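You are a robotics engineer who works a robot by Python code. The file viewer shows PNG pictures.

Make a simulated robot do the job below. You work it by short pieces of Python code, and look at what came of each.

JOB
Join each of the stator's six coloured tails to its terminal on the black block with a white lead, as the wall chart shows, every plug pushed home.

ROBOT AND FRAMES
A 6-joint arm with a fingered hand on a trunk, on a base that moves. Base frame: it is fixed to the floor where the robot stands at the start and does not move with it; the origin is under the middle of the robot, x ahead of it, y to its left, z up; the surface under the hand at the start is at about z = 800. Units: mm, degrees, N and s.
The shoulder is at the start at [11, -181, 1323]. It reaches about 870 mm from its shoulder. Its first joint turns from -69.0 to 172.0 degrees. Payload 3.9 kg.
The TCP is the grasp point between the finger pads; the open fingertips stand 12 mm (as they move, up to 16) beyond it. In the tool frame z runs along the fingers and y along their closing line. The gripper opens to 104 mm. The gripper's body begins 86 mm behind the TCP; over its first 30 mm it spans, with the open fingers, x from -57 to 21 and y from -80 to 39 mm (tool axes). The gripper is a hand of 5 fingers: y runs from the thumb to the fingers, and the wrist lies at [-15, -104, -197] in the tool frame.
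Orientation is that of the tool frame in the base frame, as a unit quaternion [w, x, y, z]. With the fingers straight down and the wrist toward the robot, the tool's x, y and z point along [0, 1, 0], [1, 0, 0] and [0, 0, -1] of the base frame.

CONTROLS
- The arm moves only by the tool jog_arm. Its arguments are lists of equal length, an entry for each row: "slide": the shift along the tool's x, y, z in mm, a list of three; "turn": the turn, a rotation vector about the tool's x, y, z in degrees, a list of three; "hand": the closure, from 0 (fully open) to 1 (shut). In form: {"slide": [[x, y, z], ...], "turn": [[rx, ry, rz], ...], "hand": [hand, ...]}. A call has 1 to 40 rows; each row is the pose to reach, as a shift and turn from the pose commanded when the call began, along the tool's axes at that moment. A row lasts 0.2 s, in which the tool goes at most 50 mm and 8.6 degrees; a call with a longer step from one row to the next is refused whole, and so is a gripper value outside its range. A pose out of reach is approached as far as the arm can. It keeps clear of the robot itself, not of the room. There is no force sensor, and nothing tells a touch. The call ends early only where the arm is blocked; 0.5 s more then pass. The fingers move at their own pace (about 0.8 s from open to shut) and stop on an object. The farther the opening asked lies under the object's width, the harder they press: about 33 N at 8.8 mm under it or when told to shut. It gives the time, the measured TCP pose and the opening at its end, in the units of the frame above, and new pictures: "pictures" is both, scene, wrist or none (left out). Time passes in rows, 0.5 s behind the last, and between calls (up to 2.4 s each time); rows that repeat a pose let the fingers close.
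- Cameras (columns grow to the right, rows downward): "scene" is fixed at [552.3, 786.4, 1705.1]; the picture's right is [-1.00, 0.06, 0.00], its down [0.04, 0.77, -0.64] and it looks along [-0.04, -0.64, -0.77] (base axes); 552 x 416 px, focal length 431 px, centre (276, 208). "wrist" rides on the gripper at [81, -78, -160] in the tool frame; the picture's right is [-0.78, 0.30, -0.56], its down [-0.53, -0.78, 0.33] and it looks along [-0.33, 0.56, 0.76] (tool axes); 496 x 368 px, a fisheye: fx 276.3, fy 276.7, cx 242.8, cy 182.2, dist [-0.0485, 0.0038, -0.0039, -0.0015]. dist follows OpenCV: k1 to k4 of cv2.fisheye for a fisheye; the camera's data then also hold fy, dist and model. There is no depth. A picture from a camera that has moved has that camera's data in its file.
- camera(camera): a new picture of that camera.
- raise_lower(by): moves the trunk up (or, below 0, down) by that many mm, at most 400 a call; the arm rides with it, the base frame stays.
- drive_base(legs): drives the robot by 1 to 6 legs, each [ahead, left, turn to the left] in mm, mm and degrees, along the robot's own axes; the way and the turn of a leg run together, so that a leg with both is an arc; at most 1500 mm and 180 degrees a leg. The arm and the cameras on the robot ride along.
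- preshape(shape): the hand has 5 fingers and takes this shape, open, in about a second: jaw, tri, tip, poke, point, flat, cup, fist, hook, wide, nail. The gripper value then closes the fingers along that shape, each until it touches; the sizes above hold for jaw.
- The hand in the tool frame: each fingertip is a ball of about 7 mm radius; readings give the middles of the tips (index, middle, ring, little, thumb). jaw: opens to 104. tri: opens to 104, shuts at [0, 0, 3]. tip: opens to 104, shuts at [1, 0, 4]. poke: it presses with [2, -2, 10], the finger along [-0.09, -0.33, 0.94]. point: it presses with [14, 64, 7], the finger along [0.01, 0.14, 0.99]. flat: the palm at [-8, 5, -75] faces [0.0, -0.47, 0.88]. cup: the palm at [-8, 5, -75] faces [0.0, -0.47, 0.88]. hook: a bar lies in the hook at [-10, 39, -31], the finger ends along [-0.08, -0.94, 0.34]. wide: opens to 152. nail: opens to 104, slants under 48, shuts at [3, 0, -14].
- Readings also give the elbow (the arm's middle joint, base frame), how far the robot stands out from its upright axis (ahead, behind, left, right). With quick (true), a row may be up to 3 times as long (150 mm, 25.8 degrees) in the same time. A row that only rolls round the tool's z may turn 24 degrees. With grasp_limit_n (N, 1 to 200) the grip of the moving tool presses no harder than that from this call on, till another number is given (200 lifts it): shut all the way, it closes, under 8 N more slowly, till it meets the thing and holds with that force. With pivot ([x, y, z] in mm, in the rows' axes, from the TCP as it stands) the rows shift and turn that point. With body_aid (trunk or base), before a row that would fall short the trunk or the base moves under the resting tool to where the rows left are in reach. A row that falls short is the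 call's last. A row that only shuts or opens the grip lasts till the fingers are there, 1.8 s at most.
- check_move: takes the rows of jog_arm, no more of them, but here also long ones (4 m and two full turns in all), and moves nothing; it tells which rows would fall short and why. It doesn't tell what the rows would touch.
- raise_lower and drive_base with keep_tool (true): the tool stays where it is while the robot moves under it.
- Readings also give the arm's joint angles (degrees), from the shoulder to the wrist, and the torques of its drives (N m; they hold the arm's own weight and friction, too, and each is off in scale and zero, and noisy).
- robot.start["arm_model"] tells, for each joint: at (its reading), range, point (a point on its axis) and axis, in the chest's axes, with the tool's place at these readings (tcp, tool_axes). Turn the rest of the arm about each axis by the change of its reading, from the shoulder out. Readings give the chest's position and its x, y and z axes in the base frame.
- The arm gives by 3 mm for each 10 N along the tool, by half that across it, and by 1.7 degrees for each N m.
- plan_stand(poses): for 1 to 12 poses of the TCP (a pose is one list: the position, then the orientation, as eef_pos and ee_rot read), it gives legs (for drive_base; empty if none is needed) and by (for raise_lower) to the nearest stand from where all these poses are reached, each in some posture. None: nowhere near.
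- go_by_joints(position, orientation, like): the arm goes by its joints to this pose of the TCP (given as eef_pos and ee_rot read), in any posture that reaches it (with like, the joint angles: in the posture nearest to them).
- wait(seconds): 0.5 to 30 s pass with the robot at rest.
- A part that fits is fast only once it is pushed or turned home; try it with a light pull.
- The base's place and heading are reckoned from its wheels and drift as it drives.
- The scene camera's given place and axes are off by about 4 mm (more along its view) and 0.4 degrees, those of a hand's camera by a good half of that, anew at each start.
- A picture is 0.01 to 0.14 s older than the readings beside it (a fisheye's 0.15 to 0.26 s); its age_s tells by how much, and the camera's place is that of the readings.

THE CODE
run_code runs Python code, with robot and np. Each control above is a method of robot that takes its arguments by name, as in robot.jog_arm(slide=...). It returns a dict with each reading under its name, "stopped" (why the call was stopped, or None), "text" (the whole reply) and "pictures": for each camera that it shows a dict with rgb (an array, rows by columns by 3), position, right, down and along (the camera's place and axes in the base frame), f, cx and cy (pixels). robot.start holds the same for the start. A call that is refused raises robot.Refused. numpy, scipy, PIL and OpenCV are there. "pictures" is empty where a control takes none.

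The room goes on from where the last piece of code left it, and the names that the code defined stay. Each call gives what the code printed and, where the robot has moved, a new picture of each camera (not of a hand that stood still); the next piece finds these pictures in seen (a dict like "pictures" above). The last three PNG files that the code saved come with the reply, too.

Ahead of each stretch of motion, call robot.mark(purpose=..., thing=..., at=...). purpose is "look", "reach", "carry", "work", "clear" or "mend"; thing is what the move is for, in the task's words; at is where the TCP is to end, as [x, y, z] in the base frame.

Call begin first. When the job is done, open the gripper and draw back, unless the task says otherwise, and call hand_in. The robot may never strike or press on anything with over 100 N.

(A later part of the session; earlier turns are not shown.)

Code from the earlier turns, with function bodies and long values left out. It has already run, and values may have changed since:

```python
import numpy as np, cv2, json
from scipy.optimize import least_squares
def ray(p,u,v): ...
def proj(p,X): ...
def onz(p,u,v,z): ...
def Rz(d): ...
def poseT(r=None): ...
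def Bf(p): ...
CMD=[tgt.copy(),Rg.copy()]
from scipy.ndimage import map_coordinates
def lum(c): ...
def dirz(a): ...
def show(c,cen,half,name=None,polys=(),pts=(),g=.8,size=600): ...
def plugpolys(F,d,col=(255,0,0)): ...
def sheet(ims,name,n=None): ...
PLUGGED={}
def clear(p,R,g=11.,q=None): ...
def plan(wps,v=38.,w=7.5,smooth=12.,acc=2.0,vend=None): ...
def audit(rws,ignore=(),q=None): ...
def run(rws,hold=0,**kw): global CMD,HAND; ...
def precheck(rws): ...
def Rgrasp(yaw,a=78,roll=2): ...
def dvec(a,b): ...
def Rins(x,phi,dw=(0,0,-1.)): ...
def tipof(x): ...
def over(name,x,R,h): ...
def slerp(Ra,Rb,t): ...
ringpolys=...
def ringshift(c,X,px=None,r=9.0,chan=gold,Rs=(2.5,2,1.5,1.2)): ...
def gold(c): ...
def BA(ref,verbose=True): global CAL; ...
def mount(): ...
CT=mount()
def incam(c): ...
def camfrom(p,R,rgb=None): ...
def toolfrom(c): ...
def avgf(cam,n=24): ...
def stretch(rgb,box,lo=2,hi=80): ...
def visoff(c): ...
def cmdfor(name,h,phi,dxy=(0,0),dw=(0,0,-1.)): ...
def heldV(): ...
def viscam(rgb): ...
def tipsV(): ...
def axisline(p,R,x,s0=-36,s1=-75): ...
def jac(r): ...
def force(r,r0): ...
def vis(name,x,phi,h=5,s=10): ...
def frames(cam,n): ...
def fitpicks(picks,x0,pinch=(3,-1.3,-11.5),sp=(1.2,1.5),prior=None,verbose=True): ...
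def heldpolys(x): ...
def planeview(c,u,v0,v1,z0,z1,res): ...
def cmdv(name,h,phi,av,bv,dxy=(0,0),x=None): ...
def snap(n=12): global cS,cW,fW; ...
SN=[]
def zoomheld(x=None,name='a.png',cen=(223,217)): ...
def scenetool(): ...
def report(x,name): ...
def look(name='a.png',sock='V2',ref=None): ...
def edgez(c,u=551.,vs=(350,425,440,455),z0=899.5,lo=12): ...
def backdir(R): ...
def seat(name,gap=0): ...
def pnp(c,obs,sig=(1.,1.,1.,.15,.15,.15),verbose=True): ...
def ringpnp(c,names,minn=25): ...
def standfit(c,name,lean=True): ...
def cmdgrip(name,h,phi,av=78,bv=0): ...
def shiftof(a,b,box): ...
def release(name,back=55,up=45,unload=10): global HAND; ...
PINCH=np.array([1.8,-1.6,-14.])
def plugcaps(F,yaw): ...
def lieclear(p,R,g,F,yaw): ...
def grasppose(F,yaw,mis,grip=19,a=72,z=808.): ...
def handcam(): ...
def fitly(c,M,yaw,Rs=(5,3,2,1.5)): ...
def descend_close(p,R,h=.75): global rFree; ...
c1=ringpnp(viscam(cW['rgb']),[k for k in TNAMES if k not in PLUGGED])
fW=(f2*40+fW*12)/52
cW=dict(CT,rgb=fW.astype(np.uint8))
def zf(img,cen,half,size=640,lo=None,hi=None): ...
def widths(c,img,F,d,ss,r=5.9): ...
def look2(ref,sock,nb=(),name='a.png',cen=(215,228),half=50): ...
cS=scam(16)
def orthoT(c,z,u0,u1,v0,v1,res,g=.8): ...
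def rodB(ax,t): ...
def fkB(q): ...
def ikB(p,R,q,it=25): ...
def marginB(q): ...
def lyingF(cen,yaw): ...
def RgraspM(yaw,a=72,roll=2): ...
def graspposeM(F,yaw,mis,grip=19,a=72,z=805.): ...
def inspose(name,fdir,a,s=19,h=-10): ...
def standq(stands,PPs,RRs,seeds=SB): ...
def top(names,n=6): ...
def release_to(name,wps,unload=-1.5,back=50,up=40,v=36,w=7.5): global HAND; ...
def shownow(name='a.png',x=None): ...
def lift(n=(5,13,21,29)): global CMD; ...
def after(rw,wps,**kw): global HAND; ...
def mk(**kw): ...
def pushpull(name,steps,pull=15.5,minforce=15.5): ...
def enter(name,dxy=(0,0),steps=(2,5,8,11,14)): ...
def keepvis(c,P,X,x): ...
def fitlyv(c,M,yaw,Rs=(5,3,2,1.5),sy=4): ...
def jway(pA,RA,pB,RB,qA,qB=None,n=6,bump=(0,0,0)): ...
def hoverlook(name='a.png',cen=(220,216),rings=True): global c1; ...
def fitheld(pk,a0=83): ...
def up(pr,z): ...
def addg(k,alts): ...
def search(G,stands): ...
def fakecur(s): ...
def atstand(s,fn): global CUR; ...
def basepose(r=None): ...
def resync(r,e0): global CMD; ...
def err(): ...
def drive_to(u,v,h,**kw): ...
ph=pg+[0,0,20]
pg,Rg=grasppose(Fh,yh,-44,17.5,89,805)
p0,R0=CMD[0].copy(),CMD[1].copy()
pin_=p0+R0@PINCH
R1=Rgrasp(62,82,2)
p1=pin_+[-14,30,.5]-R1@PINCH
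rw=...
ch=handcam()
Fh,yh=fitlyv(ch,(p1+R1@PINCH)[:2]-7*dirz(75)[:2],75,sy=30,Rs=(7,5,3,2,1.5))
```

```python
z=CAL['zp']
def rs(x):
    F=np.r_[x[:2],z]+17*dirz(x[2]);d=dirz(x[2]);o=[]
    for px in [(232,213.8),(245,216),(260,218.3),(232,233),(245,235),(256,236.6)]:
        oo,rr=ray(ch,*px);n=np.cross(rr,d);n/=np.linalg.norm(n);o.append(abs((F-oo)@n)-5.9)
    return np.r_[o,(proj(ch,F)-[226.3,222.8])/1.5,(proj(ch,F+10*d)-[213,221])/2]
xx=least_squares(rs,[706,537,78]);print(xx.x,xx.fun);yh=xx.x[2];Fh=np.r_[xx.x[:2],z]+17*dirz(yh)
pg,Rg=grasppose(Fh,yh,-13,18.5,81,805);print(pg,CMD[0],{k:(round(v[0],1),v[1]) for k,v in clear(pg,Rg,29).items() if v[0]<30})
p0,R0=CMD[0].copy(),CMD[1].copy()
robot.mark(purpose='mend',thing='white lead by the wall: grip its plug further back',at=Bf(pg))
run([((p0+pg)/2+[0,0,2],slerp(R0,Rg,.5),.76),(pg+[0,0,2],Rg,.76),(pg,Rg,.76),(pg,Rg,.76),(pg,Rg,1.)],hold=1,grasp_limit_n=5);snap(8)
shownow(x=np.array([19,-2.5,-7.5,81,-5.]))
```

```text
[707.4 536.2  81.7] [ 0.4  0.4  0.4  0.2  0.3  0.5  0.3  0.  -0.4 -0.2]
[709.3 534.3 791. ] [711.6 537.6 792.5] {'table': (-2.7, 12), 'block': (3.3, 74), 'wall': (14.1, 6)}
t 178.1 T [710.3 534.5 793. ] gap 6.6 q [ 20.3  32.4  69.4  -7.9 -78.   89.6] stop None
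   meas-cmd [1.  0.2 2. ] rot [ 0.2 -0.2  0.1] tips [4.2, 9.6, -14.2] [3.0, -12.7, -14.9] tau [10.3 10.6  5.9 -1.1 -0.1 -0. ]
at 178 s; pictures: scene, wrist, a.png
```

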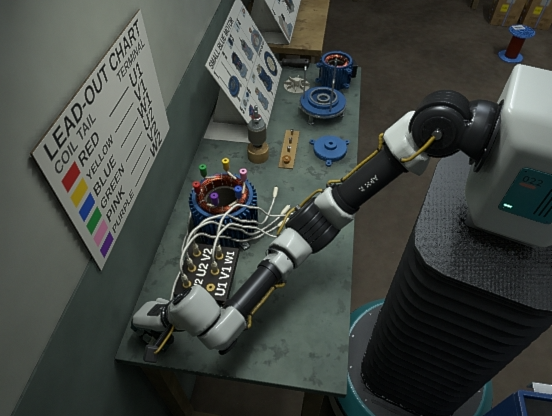

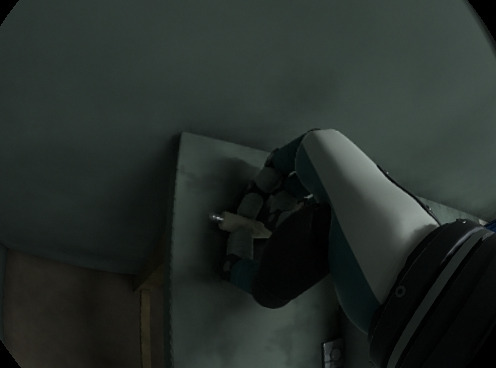

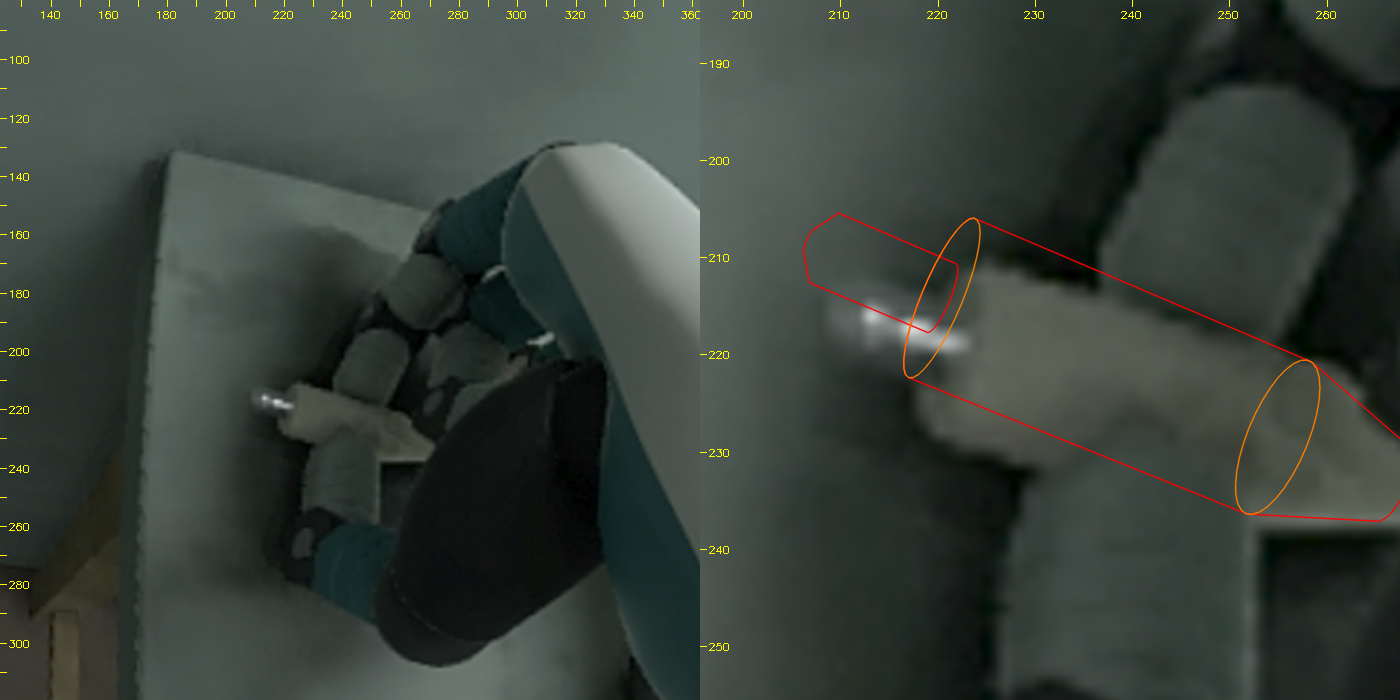

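```python
HX=np.array([17,-4,-8.5,86,-4.]);OFF=(np.zeros(3),np.eye(3))
RHang=Rins(np.r_[0,0,0,72,0],55);pHang=np.array([712,588,1160.]);p0,R0=CMD[0].copy(),CMD[1].copy()
rw=after(lift(),[(p0+[-2,14,110],slerp(R0,RHang,.15),1.),(np.array([708,572,1030.]),slerp(R0,RHang,.6),1.),(pHang,RHang,1.)],v=30,w=7,smooth=18)
audit(rw);ok=precheck(rw)
robot.mark(purpose='carry',thing='white lead from the wall, out round the block to terminal U1',at=Bf(CAL['pts']['U1']+[10,-6,70]))
if ok:
    run(rw[:4],grasp_limit_n=5)
    if 2.5<CUR['finger_gap']<11: run(rw[4:],grasp_limit_n=18)
snap(6);sheet([show(cS,(130,300),110,size=900)],'a.png')
```

```text
22 rows; joint margins [ 86.8  37.9  43.7 122.3  23.   82.9] end q [ 45.4  25.5  84.2 -40.  -80.4 -31.9] | near: {'table': (2.0, 'row0', 's0'), 'block': (3.3, 'row0', 's74'), 'wall': (17.9, 'row3', 's6')}
check: every row is in reach
t 179.5 T [709.8 534.7 820.9] gap 6.3 q [ 20.5  34.1  73.9  -6.  -82.7  88.3] stop None
   meas-cmd [0.5 0.3 0.9] rot [ 0.1 -0.2  0.1] tips [4.2, 9.6, -14.2] [3.0, -12.7, -14.9] tau [12.6 11.6  6.7 -1.4  0.1 -0.1]
t 183.5 T [ 713.3  589.6 1161. ] gap 3.8 q [ 45.8  25.   84.5 -40.7 -80.9 -32.1] stop None
   meas-cmd [1.3 1.6 1. ] rot [ 0.1 -0.  -0.2] tips [3.6, 8.0, -13.3] [3.0, -12.7, -14.9] tau [16.6  7.   6.8 -1.1  0.5  0.1]
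at 184 s; pictures: scene, wrist, a.png
```

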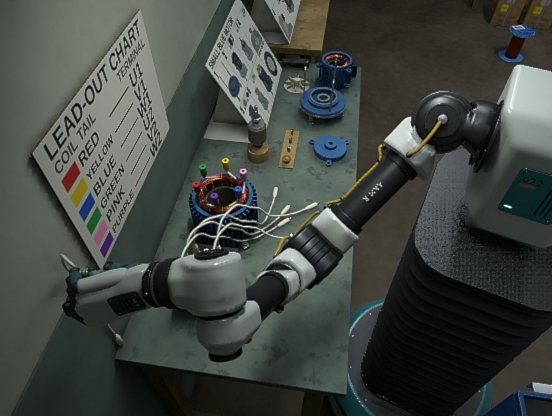

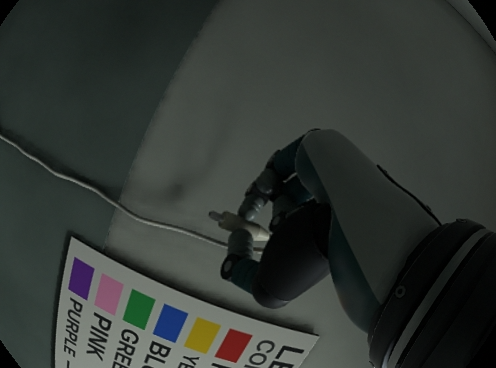

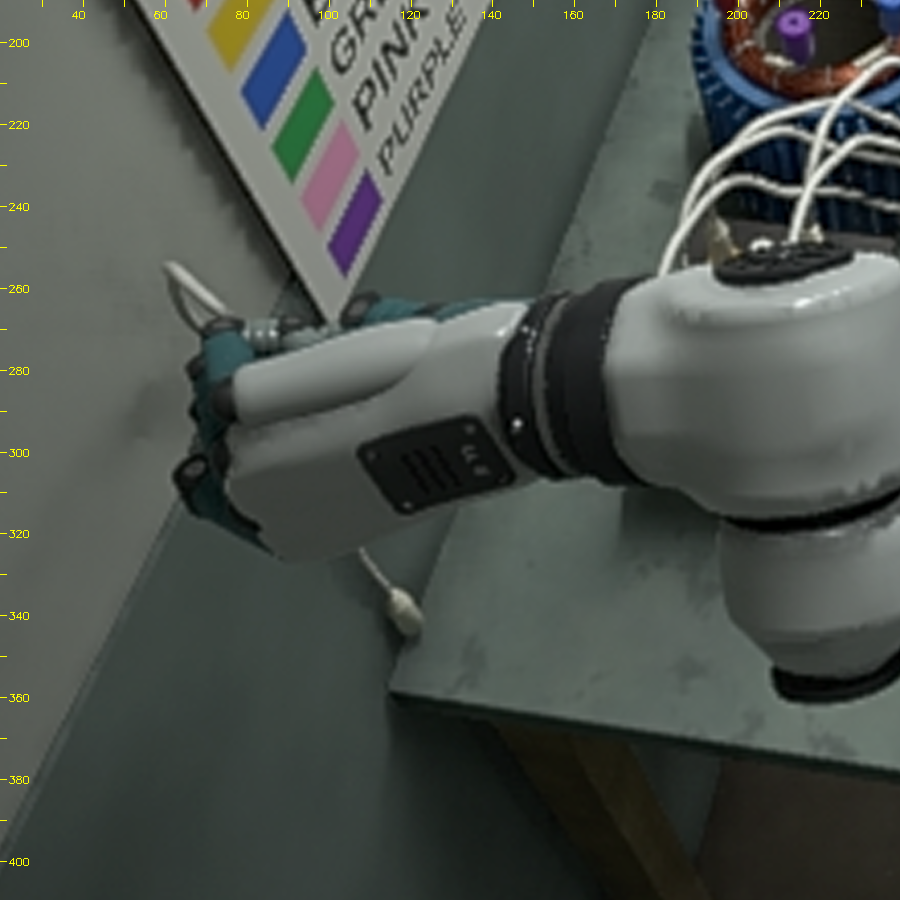

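```python
cv_=camfrom(*poseT(),cW['rgb'])
def trip(c1,p1,c2,pl2):
    o,d=ray(c1,*p1);ts=np.arange(50,1300,.5);X=o+ts[:,None]*d;pl=np.array(pl2,float);pl=np.concatenate([np.linspace(a,b,60) for a,b in zip(pl[:-1],pl[1:])])
    e=np.linalg.norm(proj(c2,X)[:,None]-pl[None],axis=2).min(1);return X[e.argmin()].round(),e.min().round(1)
print(trip(cv_,(5,139),cS,[(66,257),(75,268),(108,325),(116,336)]),trip(cv_,(120,207),cS,[(66,257),(75,268),(108,325),(116,336)]))
for z in (820,850,880,910): print(z,onz(cS,118.5,340,z))
```

```text
(array([775., 548., 865.]), np.float64(0.0)) (array([ 762.,  552., 1060.]), np.float64(0.2))
820 [774.3 548.6 820. ]
850 [761.2 559.6 850. ]
880 [748.1 570.6 880. ]
910 [735.1 581.6 910. ]
at 184 s; pictures: none, as the robot has not moved
```

```python
robot.mark(purpose='carry',thing='white lead from the wall, out round the block to terminal U1',at=Bf(CAL['pts']['U1']+[10,-6,70]))
drive_to(-195,278,basepose()[2])
snap(6);cv_=camfrom(*poseT(),cW['rgb']);print(CMD[0])
sheet([show(cS,(230,320),95,size=800),show(cv_,(200,184),184,polys=sum([seat(k,.5) for k in PLUGGED],[])+ringpolys(['U1']),size=800,g=.7)],'a.png')
```

```text
t 186.2 T [ 516.5  585.7 1160.3] gap 3.8 q [ 45.7  25.2  84.7 -40.4 -81.  -32.5] stop None
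base [-196.7  273.2   71.8] chest [-196.2  257.8 1228. ] [0. 0. 1.] stopped None
[ 515.2  584.1 1159.3]
at 186 s; pictures: scene, wrist, a.png
```

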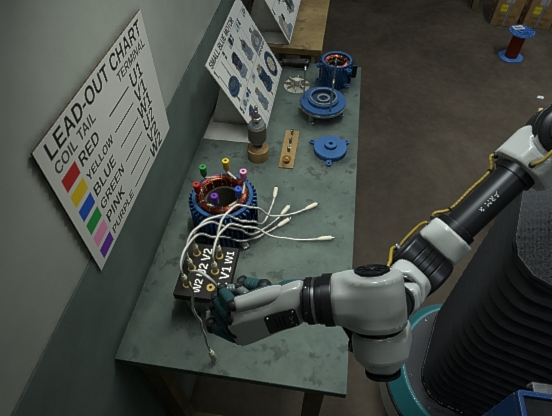

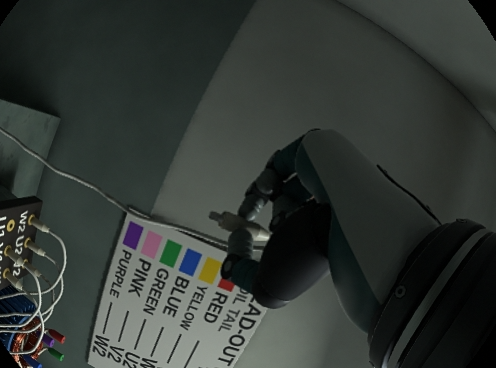

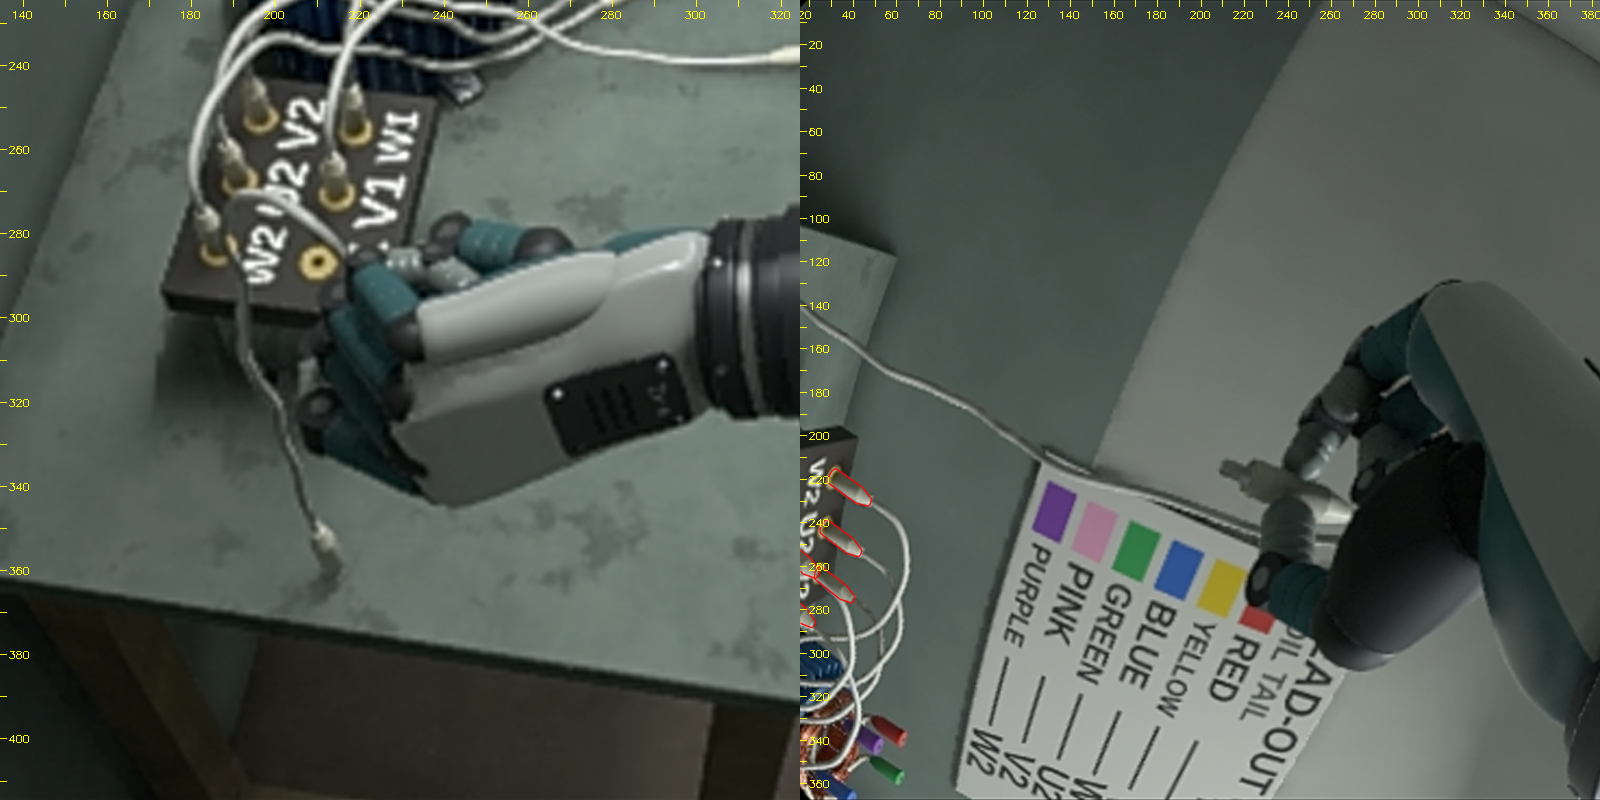

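```python
PHI=48;pH,RH=cmdv('U1',46,PHI,78,-3);R0=CMD[1].copy()
rw=plan([(np.array([415,582,1158.]),R0,1.),(np.array([412,560,1118.]),R0,1.),(np.array([420,480,1062.]),slerp(R0,RH,.4),1.),(np.array([440,412,1022.]),slerp(R0,RH,.7),1.),(np.array([540,426,992.]),RH,1.),(pH,RH,1.)],v=25,w=6,smooth=16,acc=3)
audit(rw)
if precheck(rw):
    robot.mark(purpose='carry',thing='white lead plug to terminal U1',at=Bf(pH))
    run(rw,grasp_limit_n=18);snap(30);rA=CUR;hoverlook()
```

```text
23 rows; joint margins [ 59.5  25.   27.5 113.2  21.4 134.7] end q [  9.1  44.8  76.7 -38.3 -66.6   9.6] | near: {}
check: every row is in reach
t 191.3 T [602.7 435.3 972.4] gap 3.7 q [  9.6  44.6  77.4 -38.2 -67.4   8.7] stop None
   meas-cmd [0.7 1.8 0.9] rot [ 0.2  0.3 -0.2] tips [3.6, 8.0, -13.3] [4.9, -12.4, -14.1] tau [ 9.2 15.   6.3 -1.  -0.1  0.1]
pnp [ 0.6   3.18  1.18  0.02 -0.02  0.02] res [ 0.2 -0.2]
[0.6 3.2 1.2]
V2 gap, side, lean [ 1.   0.2 -0.5] 0.22 [47]
U2 gap, side, lean [ 1.7  0.1 -1.7] 0.34 [85]
W2 gap, side, lean [ 1.5 -0.3 -2.4] 0.33 [88]
W1 gap, side, lean [1.7 0.1 1.9] 0.29 [83]
V1 gap, side, lean [1.4 0.  0.4] 0.3 [65]
at 191 s; pictures: scene, wrist, a.png
```

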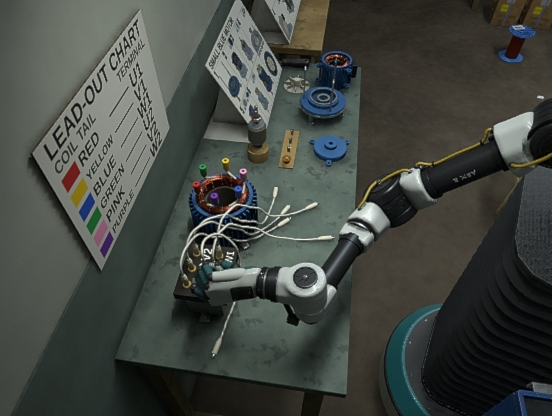

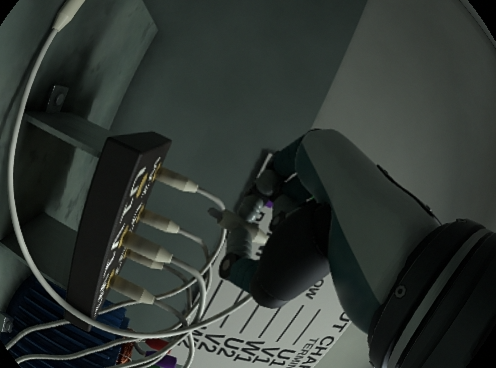

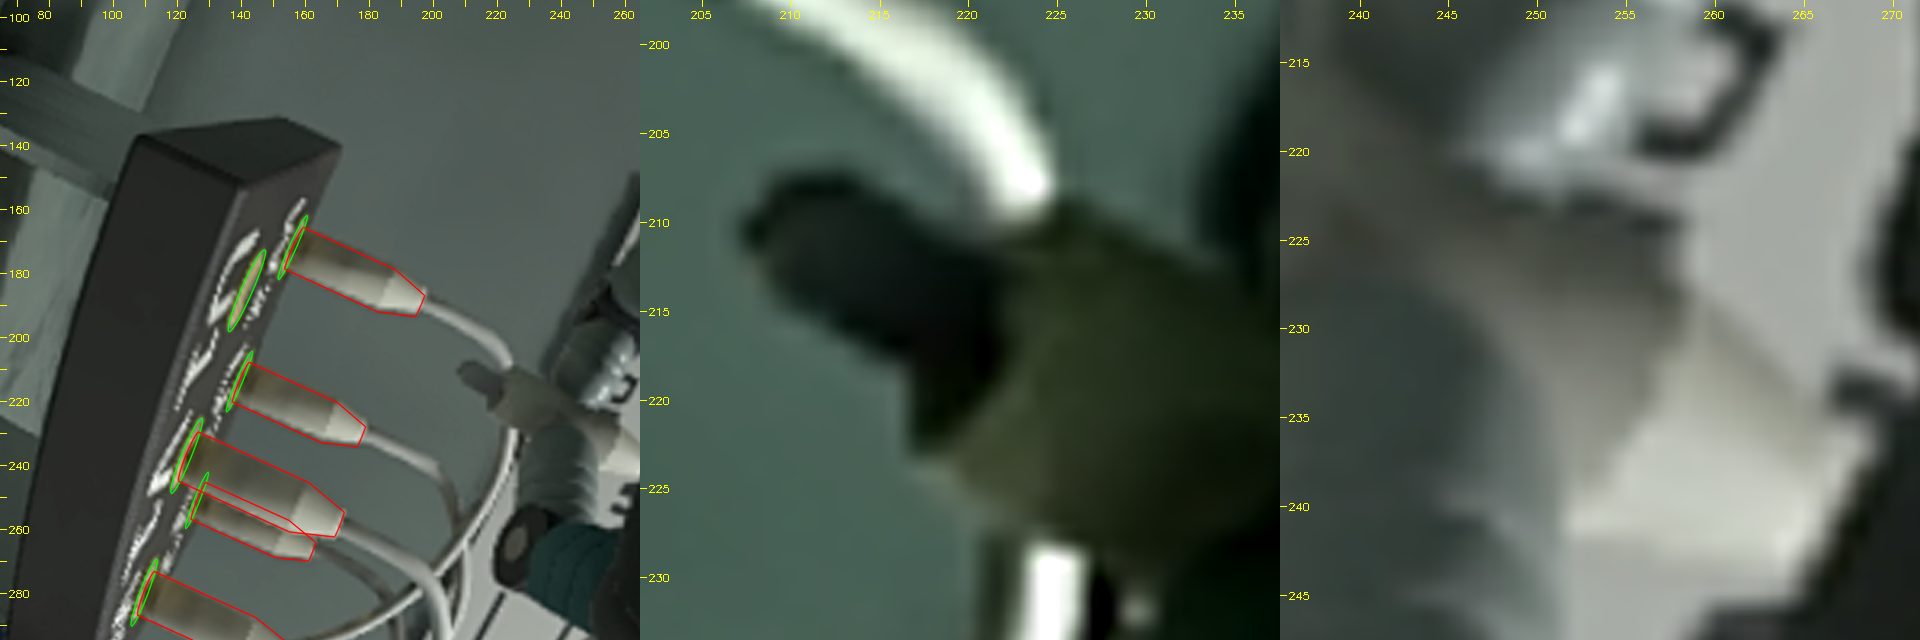

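```python
pk=mk(tip=[(207.5,210.2)],pinside=[(216,208.7),(212,216.3)],rim=[(216.7,220),(224.5,211.5),(223.2,217),(220.3,221.5)],side=[(229,210.3),(233,212.3),(220,225.7),(225,228.3)],rim2=[(259,229),(257.3,233.5),(254.3,238.5)],rear=[(266.5,240)])
x=fitheld(pk);OFF=(np.array([.6,2.95,1.2]),visoff(c1)[1]);report(x,'U1');zoomheld(x,cen=(218,214))
```

```text
held [18.4 -4.  -8.1 83.  -1.7] +- [0.5 0.6 1.1 1.5 1.2] tip [28.4 -4.3 -6.9] grip from face 15.1 res [-0.1 -1.3  1.3  0.4  0.4 -0.9  0.6  0.2  0.2  0.3 -0.1  0.2  0.  -0.5 -0.2 -0.8 -1.5  0.4 -0.2 -0.  -0.  -0.1 -0.  -0. ]
tip - socket [ 1.4  3.  45.7] lean [-2.8  4.3]
at 191 s; pictures: a.png
```

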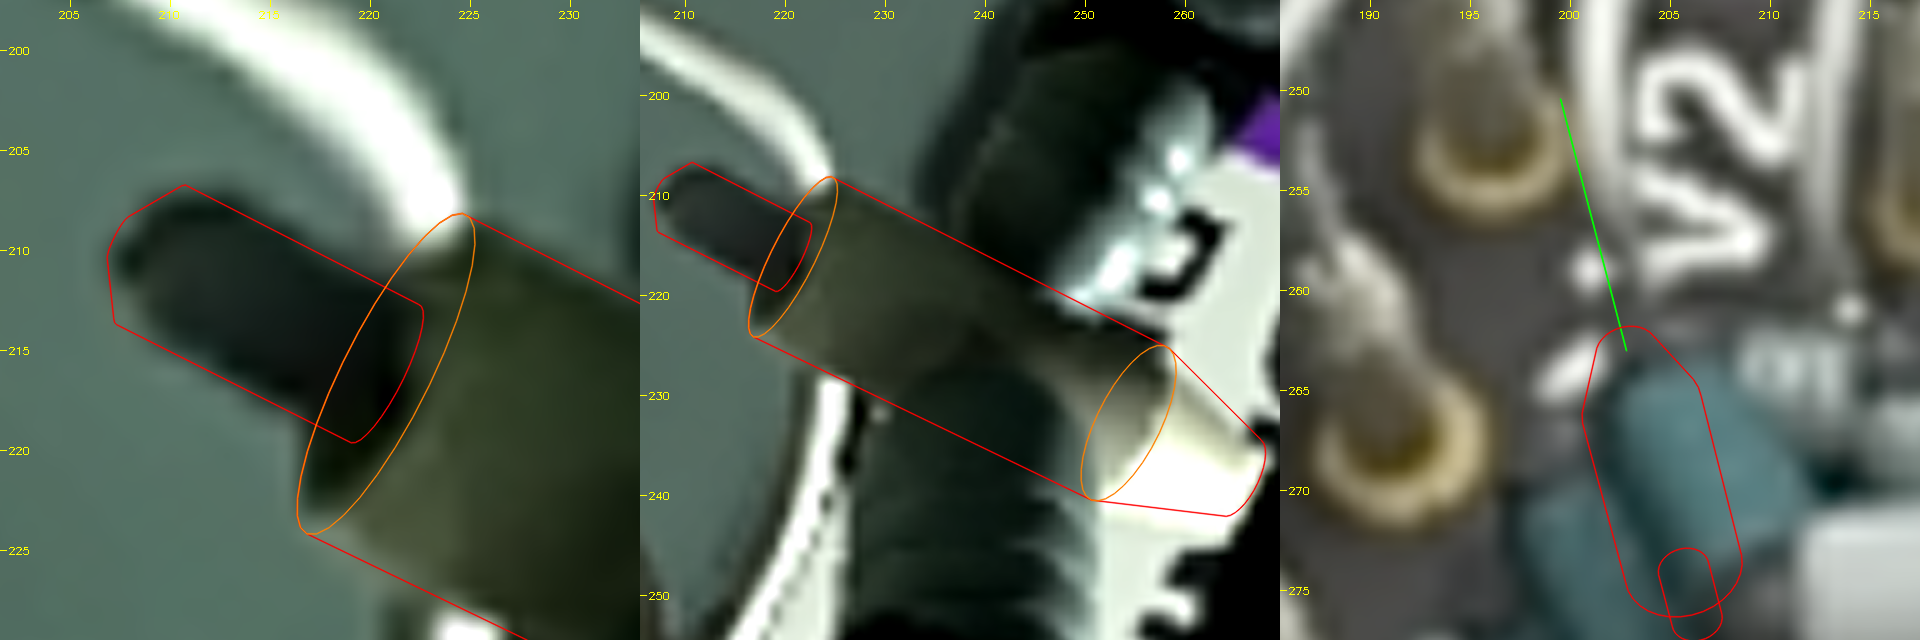

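```python
sV=[s for s in SN if abs(s['r']['time']-150.5)<.1][0]
pV,RV=sV['cmd'][0]+[-1.1,.5,.4],sV['cmd'][1];pU,RU=CMD[0]+OFF[0],CMD[1]
def handshift(sA,pA,RA,sB,pB,RB,pt,x0=-55.,half=9):
    """pixel error of B's predicted pose, by a tool-fixed patch (plane x=x0) around pt"""
    ys,zs=np.meshgrid(np.arange(-half*2,half*2+1,1.),np.arange(-half*2,half*2+1,1.));X=np.stack([np.full_like(ys,x0),ys+pt[0],zs+pt[1]],-1).reshape(-1,3)
    def samp(c,p,R,d=(0,0)): uv=proj(c,p+X@R.T)+d;v=map_coordinates(lum(c),[uv[:,1],uv[:,0]],order=3);return (v-v.mean())/v.std()
    a=samp(sA,pA,RA);so=least_squares(lambda d:samp(sB,pB,RB,d)-a,[0,0.],diff_step=None,x_scale=1);return so.x,np.sqrt(np.mean(so.fun**2))
for pt in [(-45,-120),(-10,-85),(10,-60),(-70,-150)]:
    print(pt,proj(cS,pU+RU@[-55,*pt]),handshift(sV['s'],pV,RV,cS,pU,RU,pt))
print(proj(cS,pU+[1,0,0])-proj(cS,pU),proj(cS,pU+[0,1,0])-proj(cS,pU))
```

```text
(-45, -120) [250.2 267.1] (array([0.2, 0.2]), np.float64(0.3633155082232886))
(-10, -85) [223.2 267.2] (array([-0.3,  0.3]), np.float64(0.5588294108223265))
(10, -60) [206.5 265.7] (array([1.1, 0.4]), np.float64(1.0627336207608793))
(-70, -150) [271.5 268.6] (array([0.4, 0.1]), np.float64(0.18018592030223662))
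[-0.5 -0.1] [-0.1  0.4]
at 191 s; pictures: none, as the robot has not moved
```

```python
OFF=(np.array([.3,3.0,1.2]),OFF[1]);HX=x.copy()
p1,R1=cmdv('U1',2,PHI,80,-1,dxy=(-.3,0))
rw=plan([(p1+[0,0,14],R1,1.),(p1,R1,1.)],v=13,smooth=4);audit(rw)
robot.mark(purpose='carry',thing='white lead plug to terminal U1',at=Bf(p1))
run(rw,grasp_limit_n=18);rB=CUR
look2(rB,'U1',['U2','W1','W2','V1'],cen=(215,240),half=70)
```

```text
6 rows; joint margins [ 75.2  27.4  44.2 118.7  48.9 159.4] end q [  9.9  40.7  69.2 -45.3 -62.4  12.6] | near: {'p_V1': (17.8, 'row5', 's14'), 'block': (22.1, 'row5', 's15')}
t 192.9 T [600.5 434.3 928.8] gap 4.2 q [  9.9  40.6  70.4 -44.9 -63.3  11.9] stop None
   meas-cmd [0.  2.6 0.6] rot [ 0.3  0.1 -0.3] tips [3.6, 8.0, -13.3] [4.9, -12.4, -14.1] tau [ 9.1 13.9  6.2 -1.  -0.2  0.1]
U2 gap, side, lean [ 0.6 -0.4 -2.6] 0.29 [74]
W1 gap, side, lean [ 0.3 -0.2  1.9] 0.39 [89]
W2 gap, side, lean [-0.3 -0.6 -2.7] 0.44 [71]
V1 gap, side, lean [ 2.1 -0.3 -0.2] 0.48 [65]
edge [897.9 897.4 897.3 897.5] force (0.0, array([0., 0., 0.]))
tip - socket [-0.3 -0.   2. ] lean [-2.6  1.5]
at 193 s; pictures: scene, wrist, a.png
```

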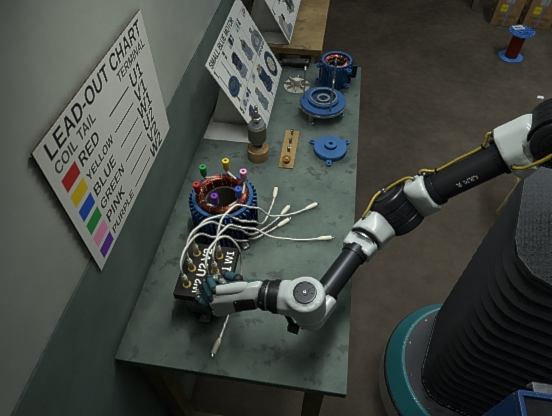

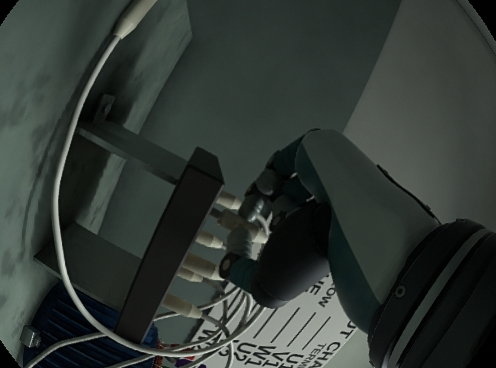

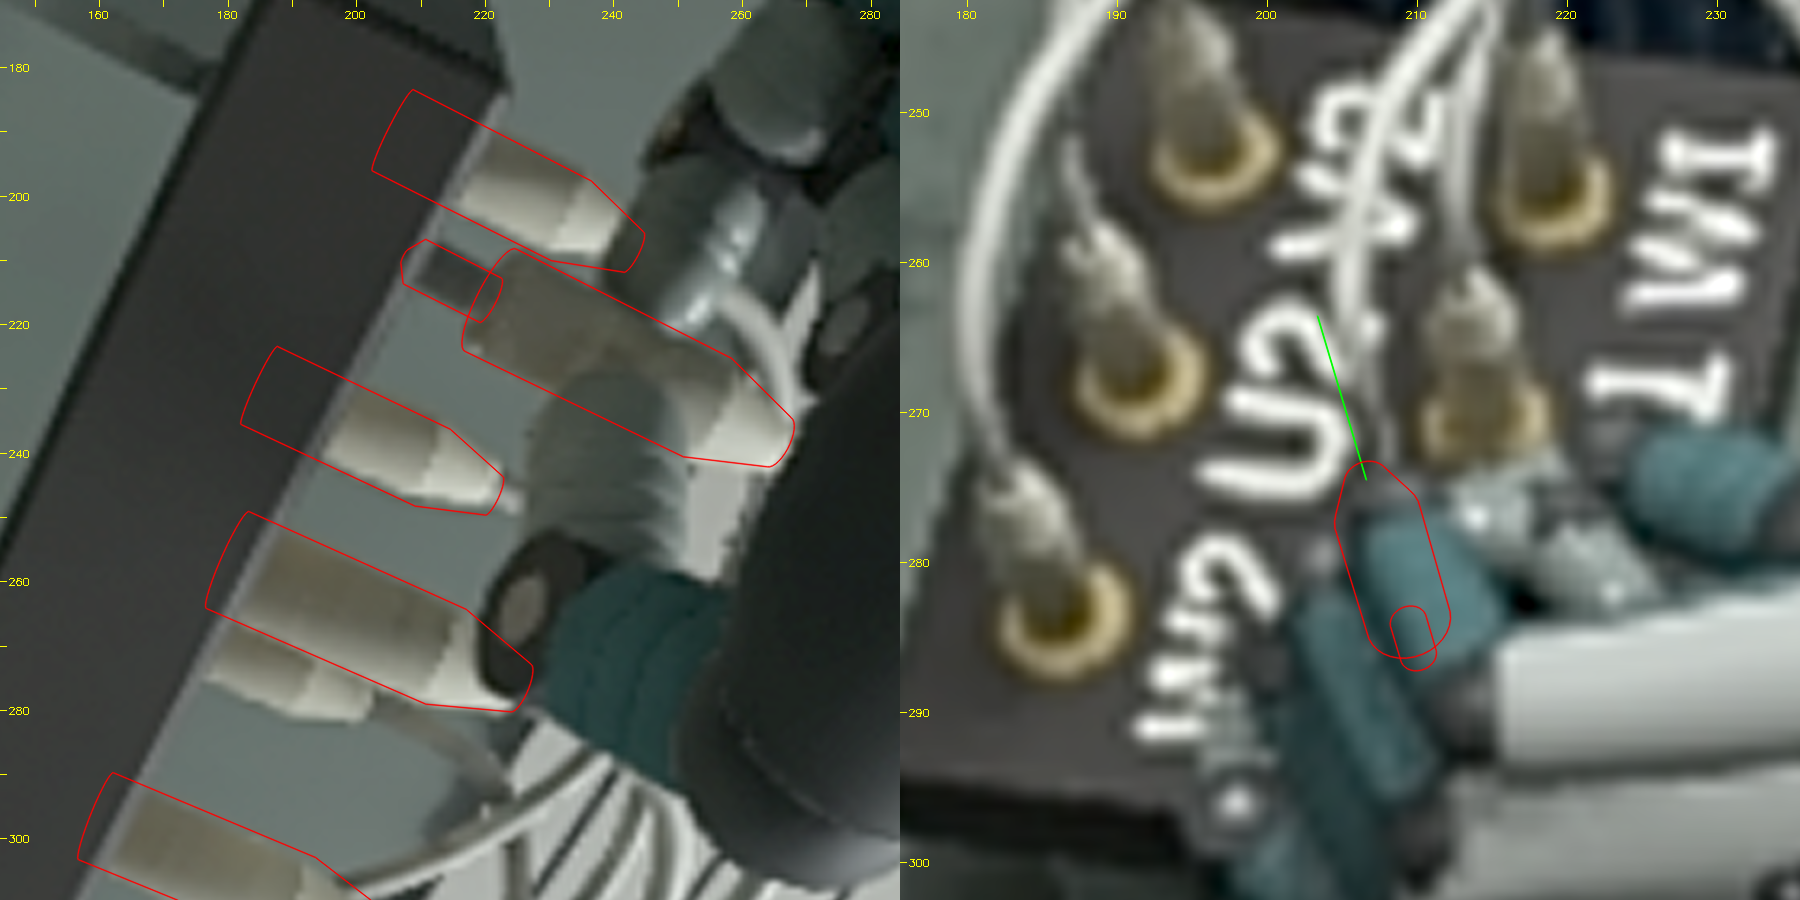

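```python
tv,f=enter('U1',(.3,-.2),steps=(2,5,8,11,13.5))
if tv>6.5 and f<12: pushpull('U1',(2,5,8,11,13),pull=15.5)
look2(rB,'U1',[],cen=(235,225))
```

```text
t 194.3 T [600.3 434.4 923.2] gap 3.5 q [ 10.5  39.7  68.1 -47.  -61.9  13.3] stop None
   meas-cmd [-0.5  2.8  8.5] rot [ 0.1 -0.4  0. ] tips [3.6, 8.0, -13.3] [0.4, -12.0, -15.3] tau [ 5.4  8.2  2.6  1.3 -0.1  0.4]
travel 5.599999999999909 force (11.2, array([-1. ,  0.8, 11.2]))
edge [891.9 892.  891.7 891.6] force (11.2, array([-1. ,  0.8, 11.2]))
tip - socket [  0.   -0.2 -11.5] lean [-2.6  1.5]
at 195 s; pictures: scene, wrist, a.png
```

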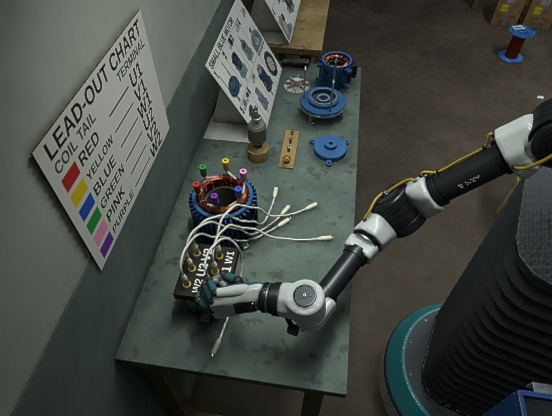

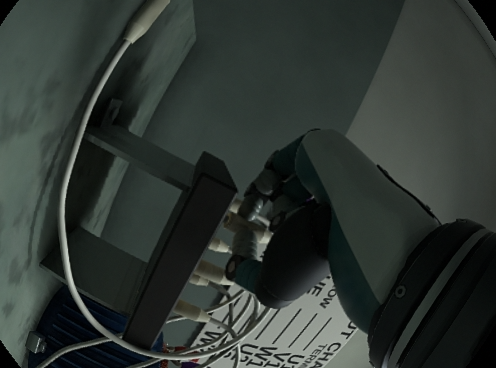

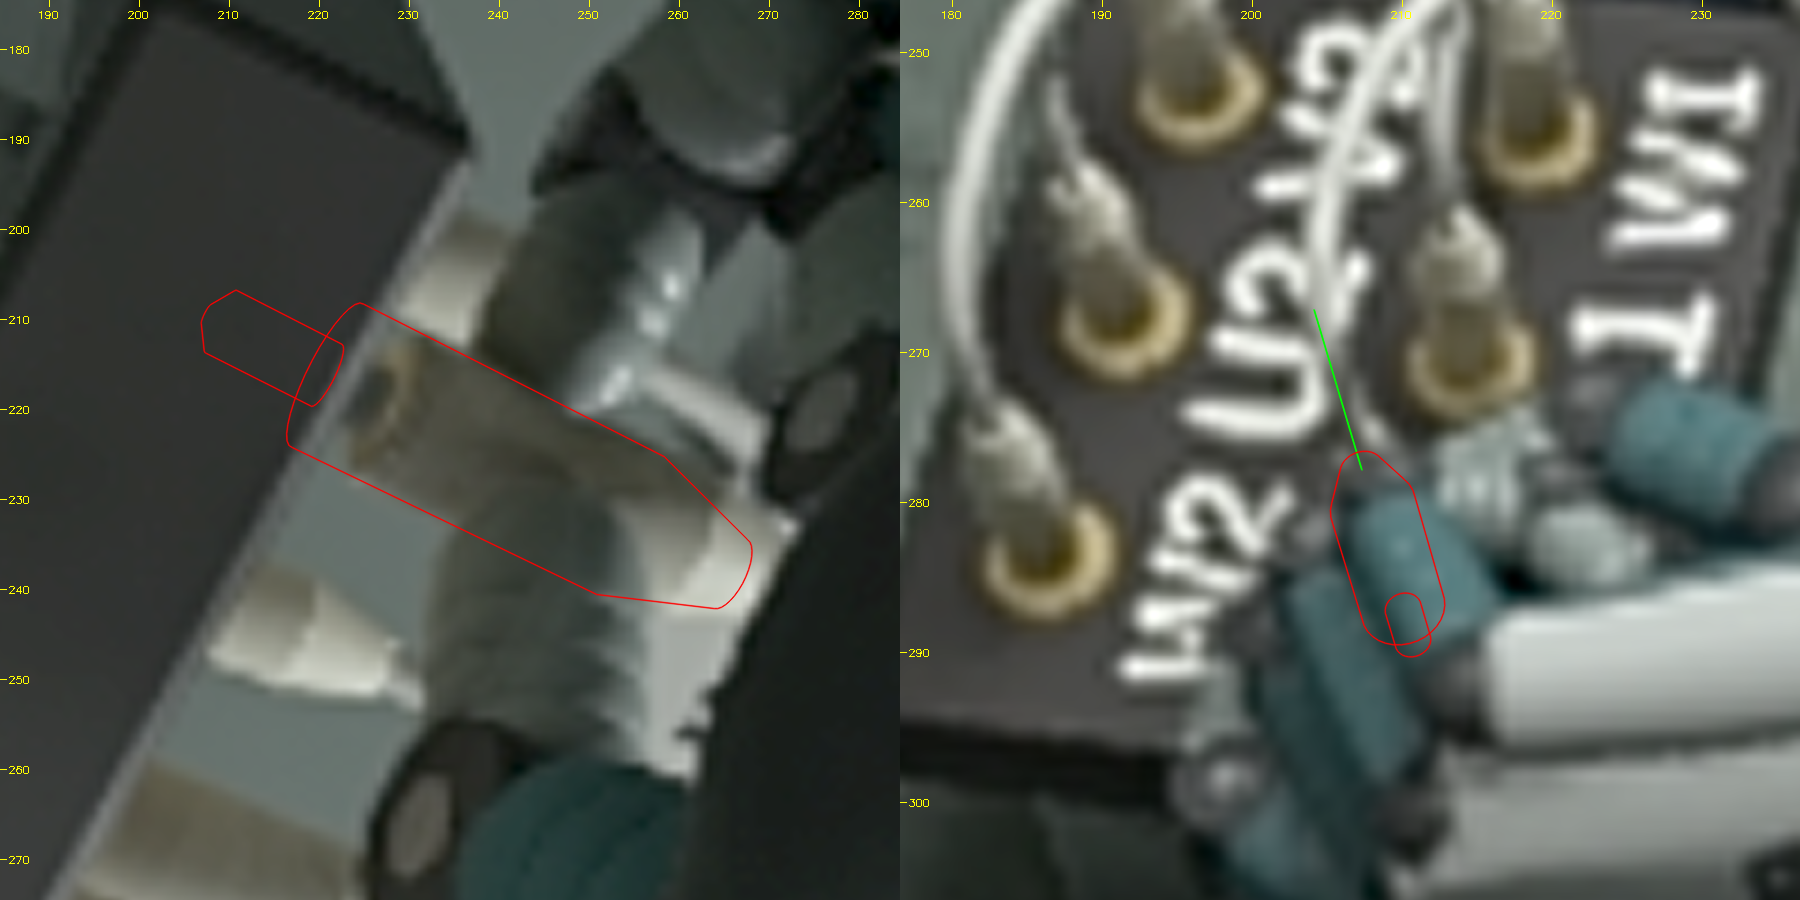

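```python
snap(30);sheet([show(dict(CT,rgb=zf(fW,(227,220),8)),(229,220),15,size=640,g=1),show(cW,(256,232),18,size=640,g=.6),show(dict(CT,rgb=zf(SN[-3]['w']['rgb'].astype(float),(221,216),8)),(223,216),15,size=640,g=1)],'a.png')
cv_=viscam(cW['rgb'])
pm,Rm=poseT();cm=camfrom(pm+[.3,.4,1.2],Rm,cW['rgb']);print(edgez(cm))
for k in ('U2','W1','V1','V2'): standfit(cm,k)
```

```text
[900.  900.3 900.  900. ]
U2 gap, side, lean [ 2.8 -1.5 -2.7] 0.29 [57]
W1 gap, side, lean [ 2.2 -1.1  2.4] 0.41 [74]
V1 gap, side, lean [ 2.6 -0.6  2. ] 0.43 [62]
V2 gap, side, lean [ 2.1 -1.2 -0.9] 0.53 [47]
at 195 s; pictures: a.png
```

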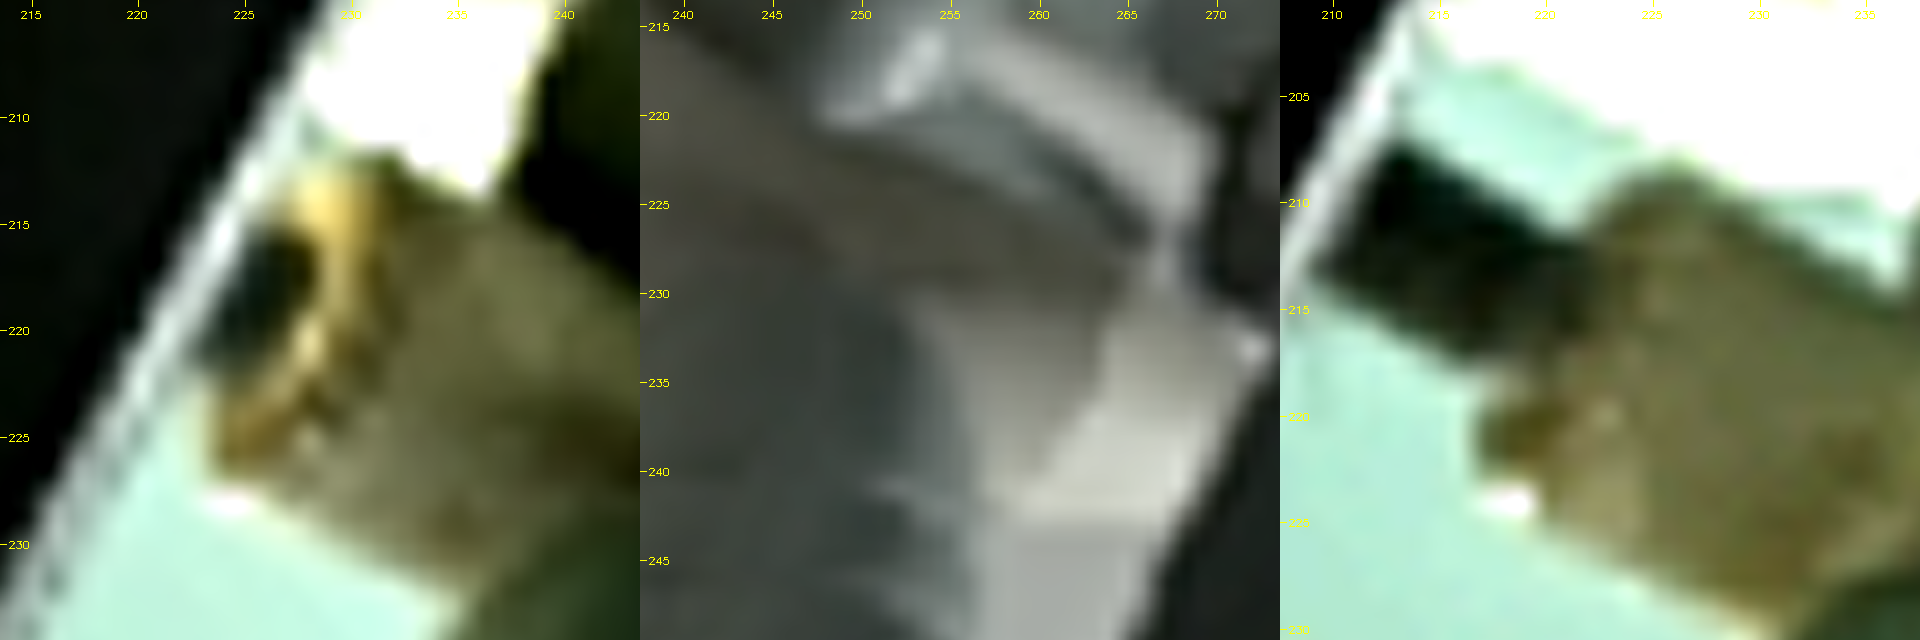

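```python
pk2=mk(pinside=[(226.5,215.2),(222.7,222)],rim=[(227,213.8),(223,224.5),(231.6,216.5),(230.7,221.5),(228,225.5)],side=[(234,212.9),(237.5,214.3),(227,229),(233,231.8),(252,221.3),(260,224.8)],rim2=[(264.2,229.5),(263.3,234),(260,239.5)])
x2=fitpicks(pk2,[15,-4,-10,92,-3],pinch=(1,-3.,-10.3),prior=(np.array([15,0,0,90,0]),np.array([99,99,99,10,99])))
pt=pm+[.3,-.6,.4];print('tip-socket',pt+Rm@tipof(x2)-CAL['pts']['U1'],'lean',np.degrees(Rm@dvec(*x2[3:]))[:2])
for a0 in (84,88,92,96):
    xx=fitpicks(pk2,[15,-4,-10,a0,-3],pinch=(1,-3.,-10.3),prior=(np.array([15,0,0,a0,0]),np.array([99,99,99,.1,99])),verbose=False);print(a0,xx,pt+Rm@tipof(xx)-CAL['pts']['U1'])
zoomheld(x2,cen=(225,218))
```

```text
held [13.7 -4.2 -9.3 88.9 -7.1] +- [0.6 0.6 1.2 1.3 0.8] tip [23.6 -5.5 -9.1] grip from face 12.7 res [-0.3  0.3 -0.2 -0.9 -0.9  0.4  0.   0.1  0.6 -0.4  0.2 -0.3 -0.1 -0.1 -0.4 -0.3 -0.3 -0.5 -0.  -0.  -0.1 -0.1 -0.1]
tip-socket [-2.2 -1.   1.2] lean [-10.2   1.4]
84 [12.7 -3.1 -6.9 84.  -5.4] [ 1.3 -2.2  1.7]
88 [13.5 -4.  -8.8 88.  -6.8] [-1.5 -1.2  1.3]
92 [ 14.4  -5.1 -11.1  92.   -8.1] [-4.6 -0.2  0.9]
96 [ 15.1  -6.1 -13.2  96.   -9.5] [-7.6  0.8  0.7]
at 195 s; pictures: a.png
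```

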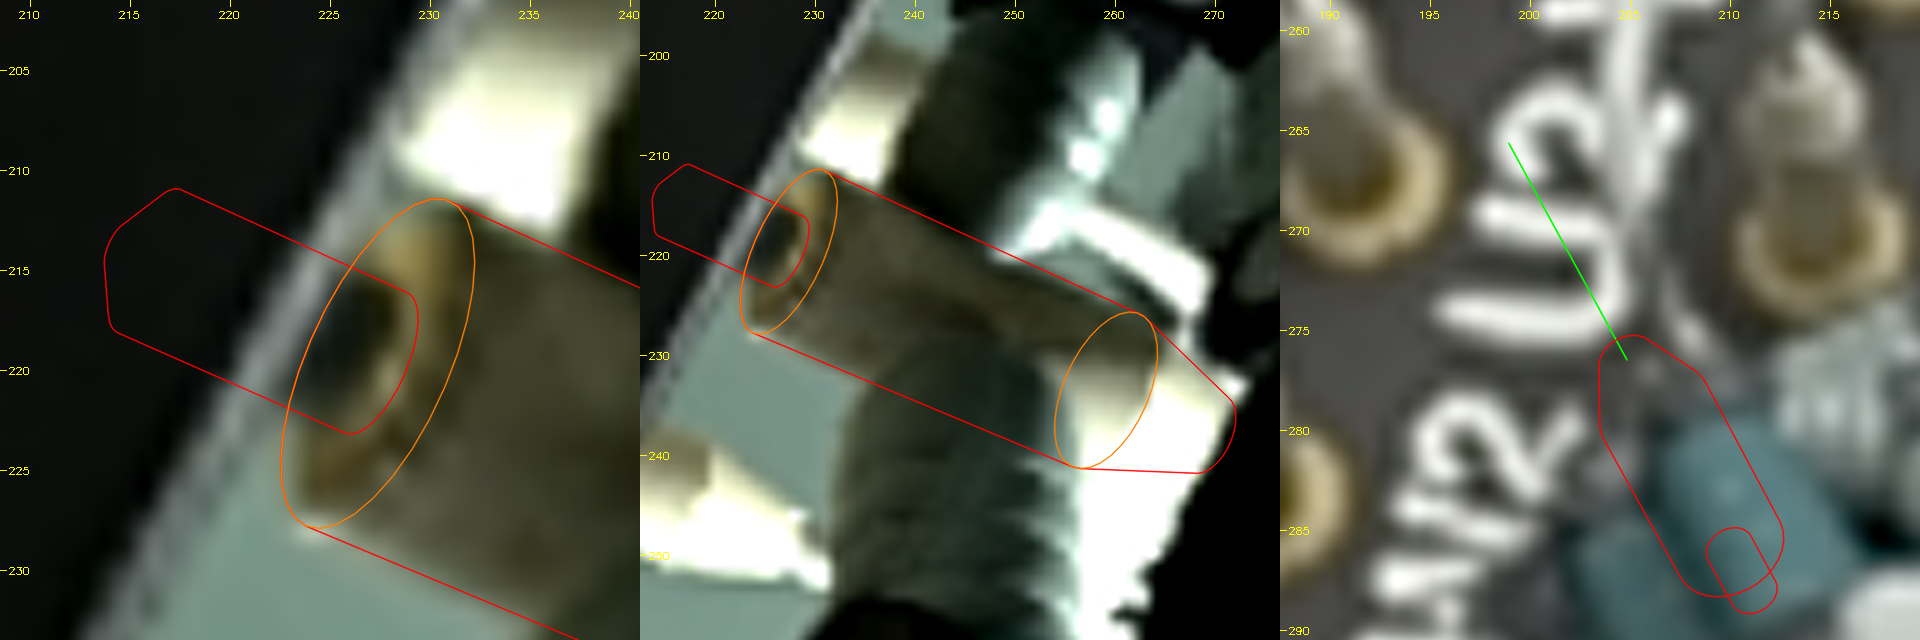

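```python
def boxpts(b):
    u0,u1,v0,v1,z0,z1,yw=b;c=np.array([615,400,0.]);return (np.array([[u,v,z] for u in(u0,u1) for v in(v0,v1) for z in(z0,z1)])-c)@Rz(yw).T+c
def snat(t): return [s for s in SN if abs(s['r']['time']-t)<.1][-1]
refs=[]
for t,off,ks in ((87.5,(-.4,1.4,-.2),['U1','V1','W1','W2','U2']),(108.6,(-.6,.3,.8),['U1','V1','W1','W2']),(130.2,(-.2,.9,.3),['V1','W1','U1']),(150.5,(-1.1,.5,.4),['U1','V1'])):
    s=snat(t);refs.append(ringpnp(camfrom(s['cmd'][0]+off,s['cmd'][1],s['w']['rgb']),ks,minn=12))
def inimg(c,P,X,x): return ((P[:,0]>6)&(P[:,0]<490)&(P[:,1]>6)&(P[:,1]<362))*1.
def sqlum(c): return 25*np.sqrt(lum(c))
sheet([show(c,(130,170),165,polys=[(boxpts([551,666,333,468,879,900.3,-.8]),(255,0,0))],size=480,g=.6) for c in refs],'a.png')
```

```text
pnp [-0.08 -0.12 -0.03 -0.12  0.05  0.06] res [-0.3 -0.   0.1  0.1  0.4  0.2  0.1 -0.4 -0.3  0. ]
pnp [-0.03 -0.05 -0.04 -0.01 -0.04 -0.  ] res [-0.1 -0.3 -0.3  0.2  0.3 -0.2  0.2  0.3]
pnp [ 0.18  0.05  0.05  0.02 -0.   -0.  ] res [-0.1 -0.2  0.1  0.2]
pnp [-0.12  0.12 -0.01  0.02  0.   -0.  ] res [ 0.2 -0.  -0.2  0. ]
at 195 s; pictures: a.png
```

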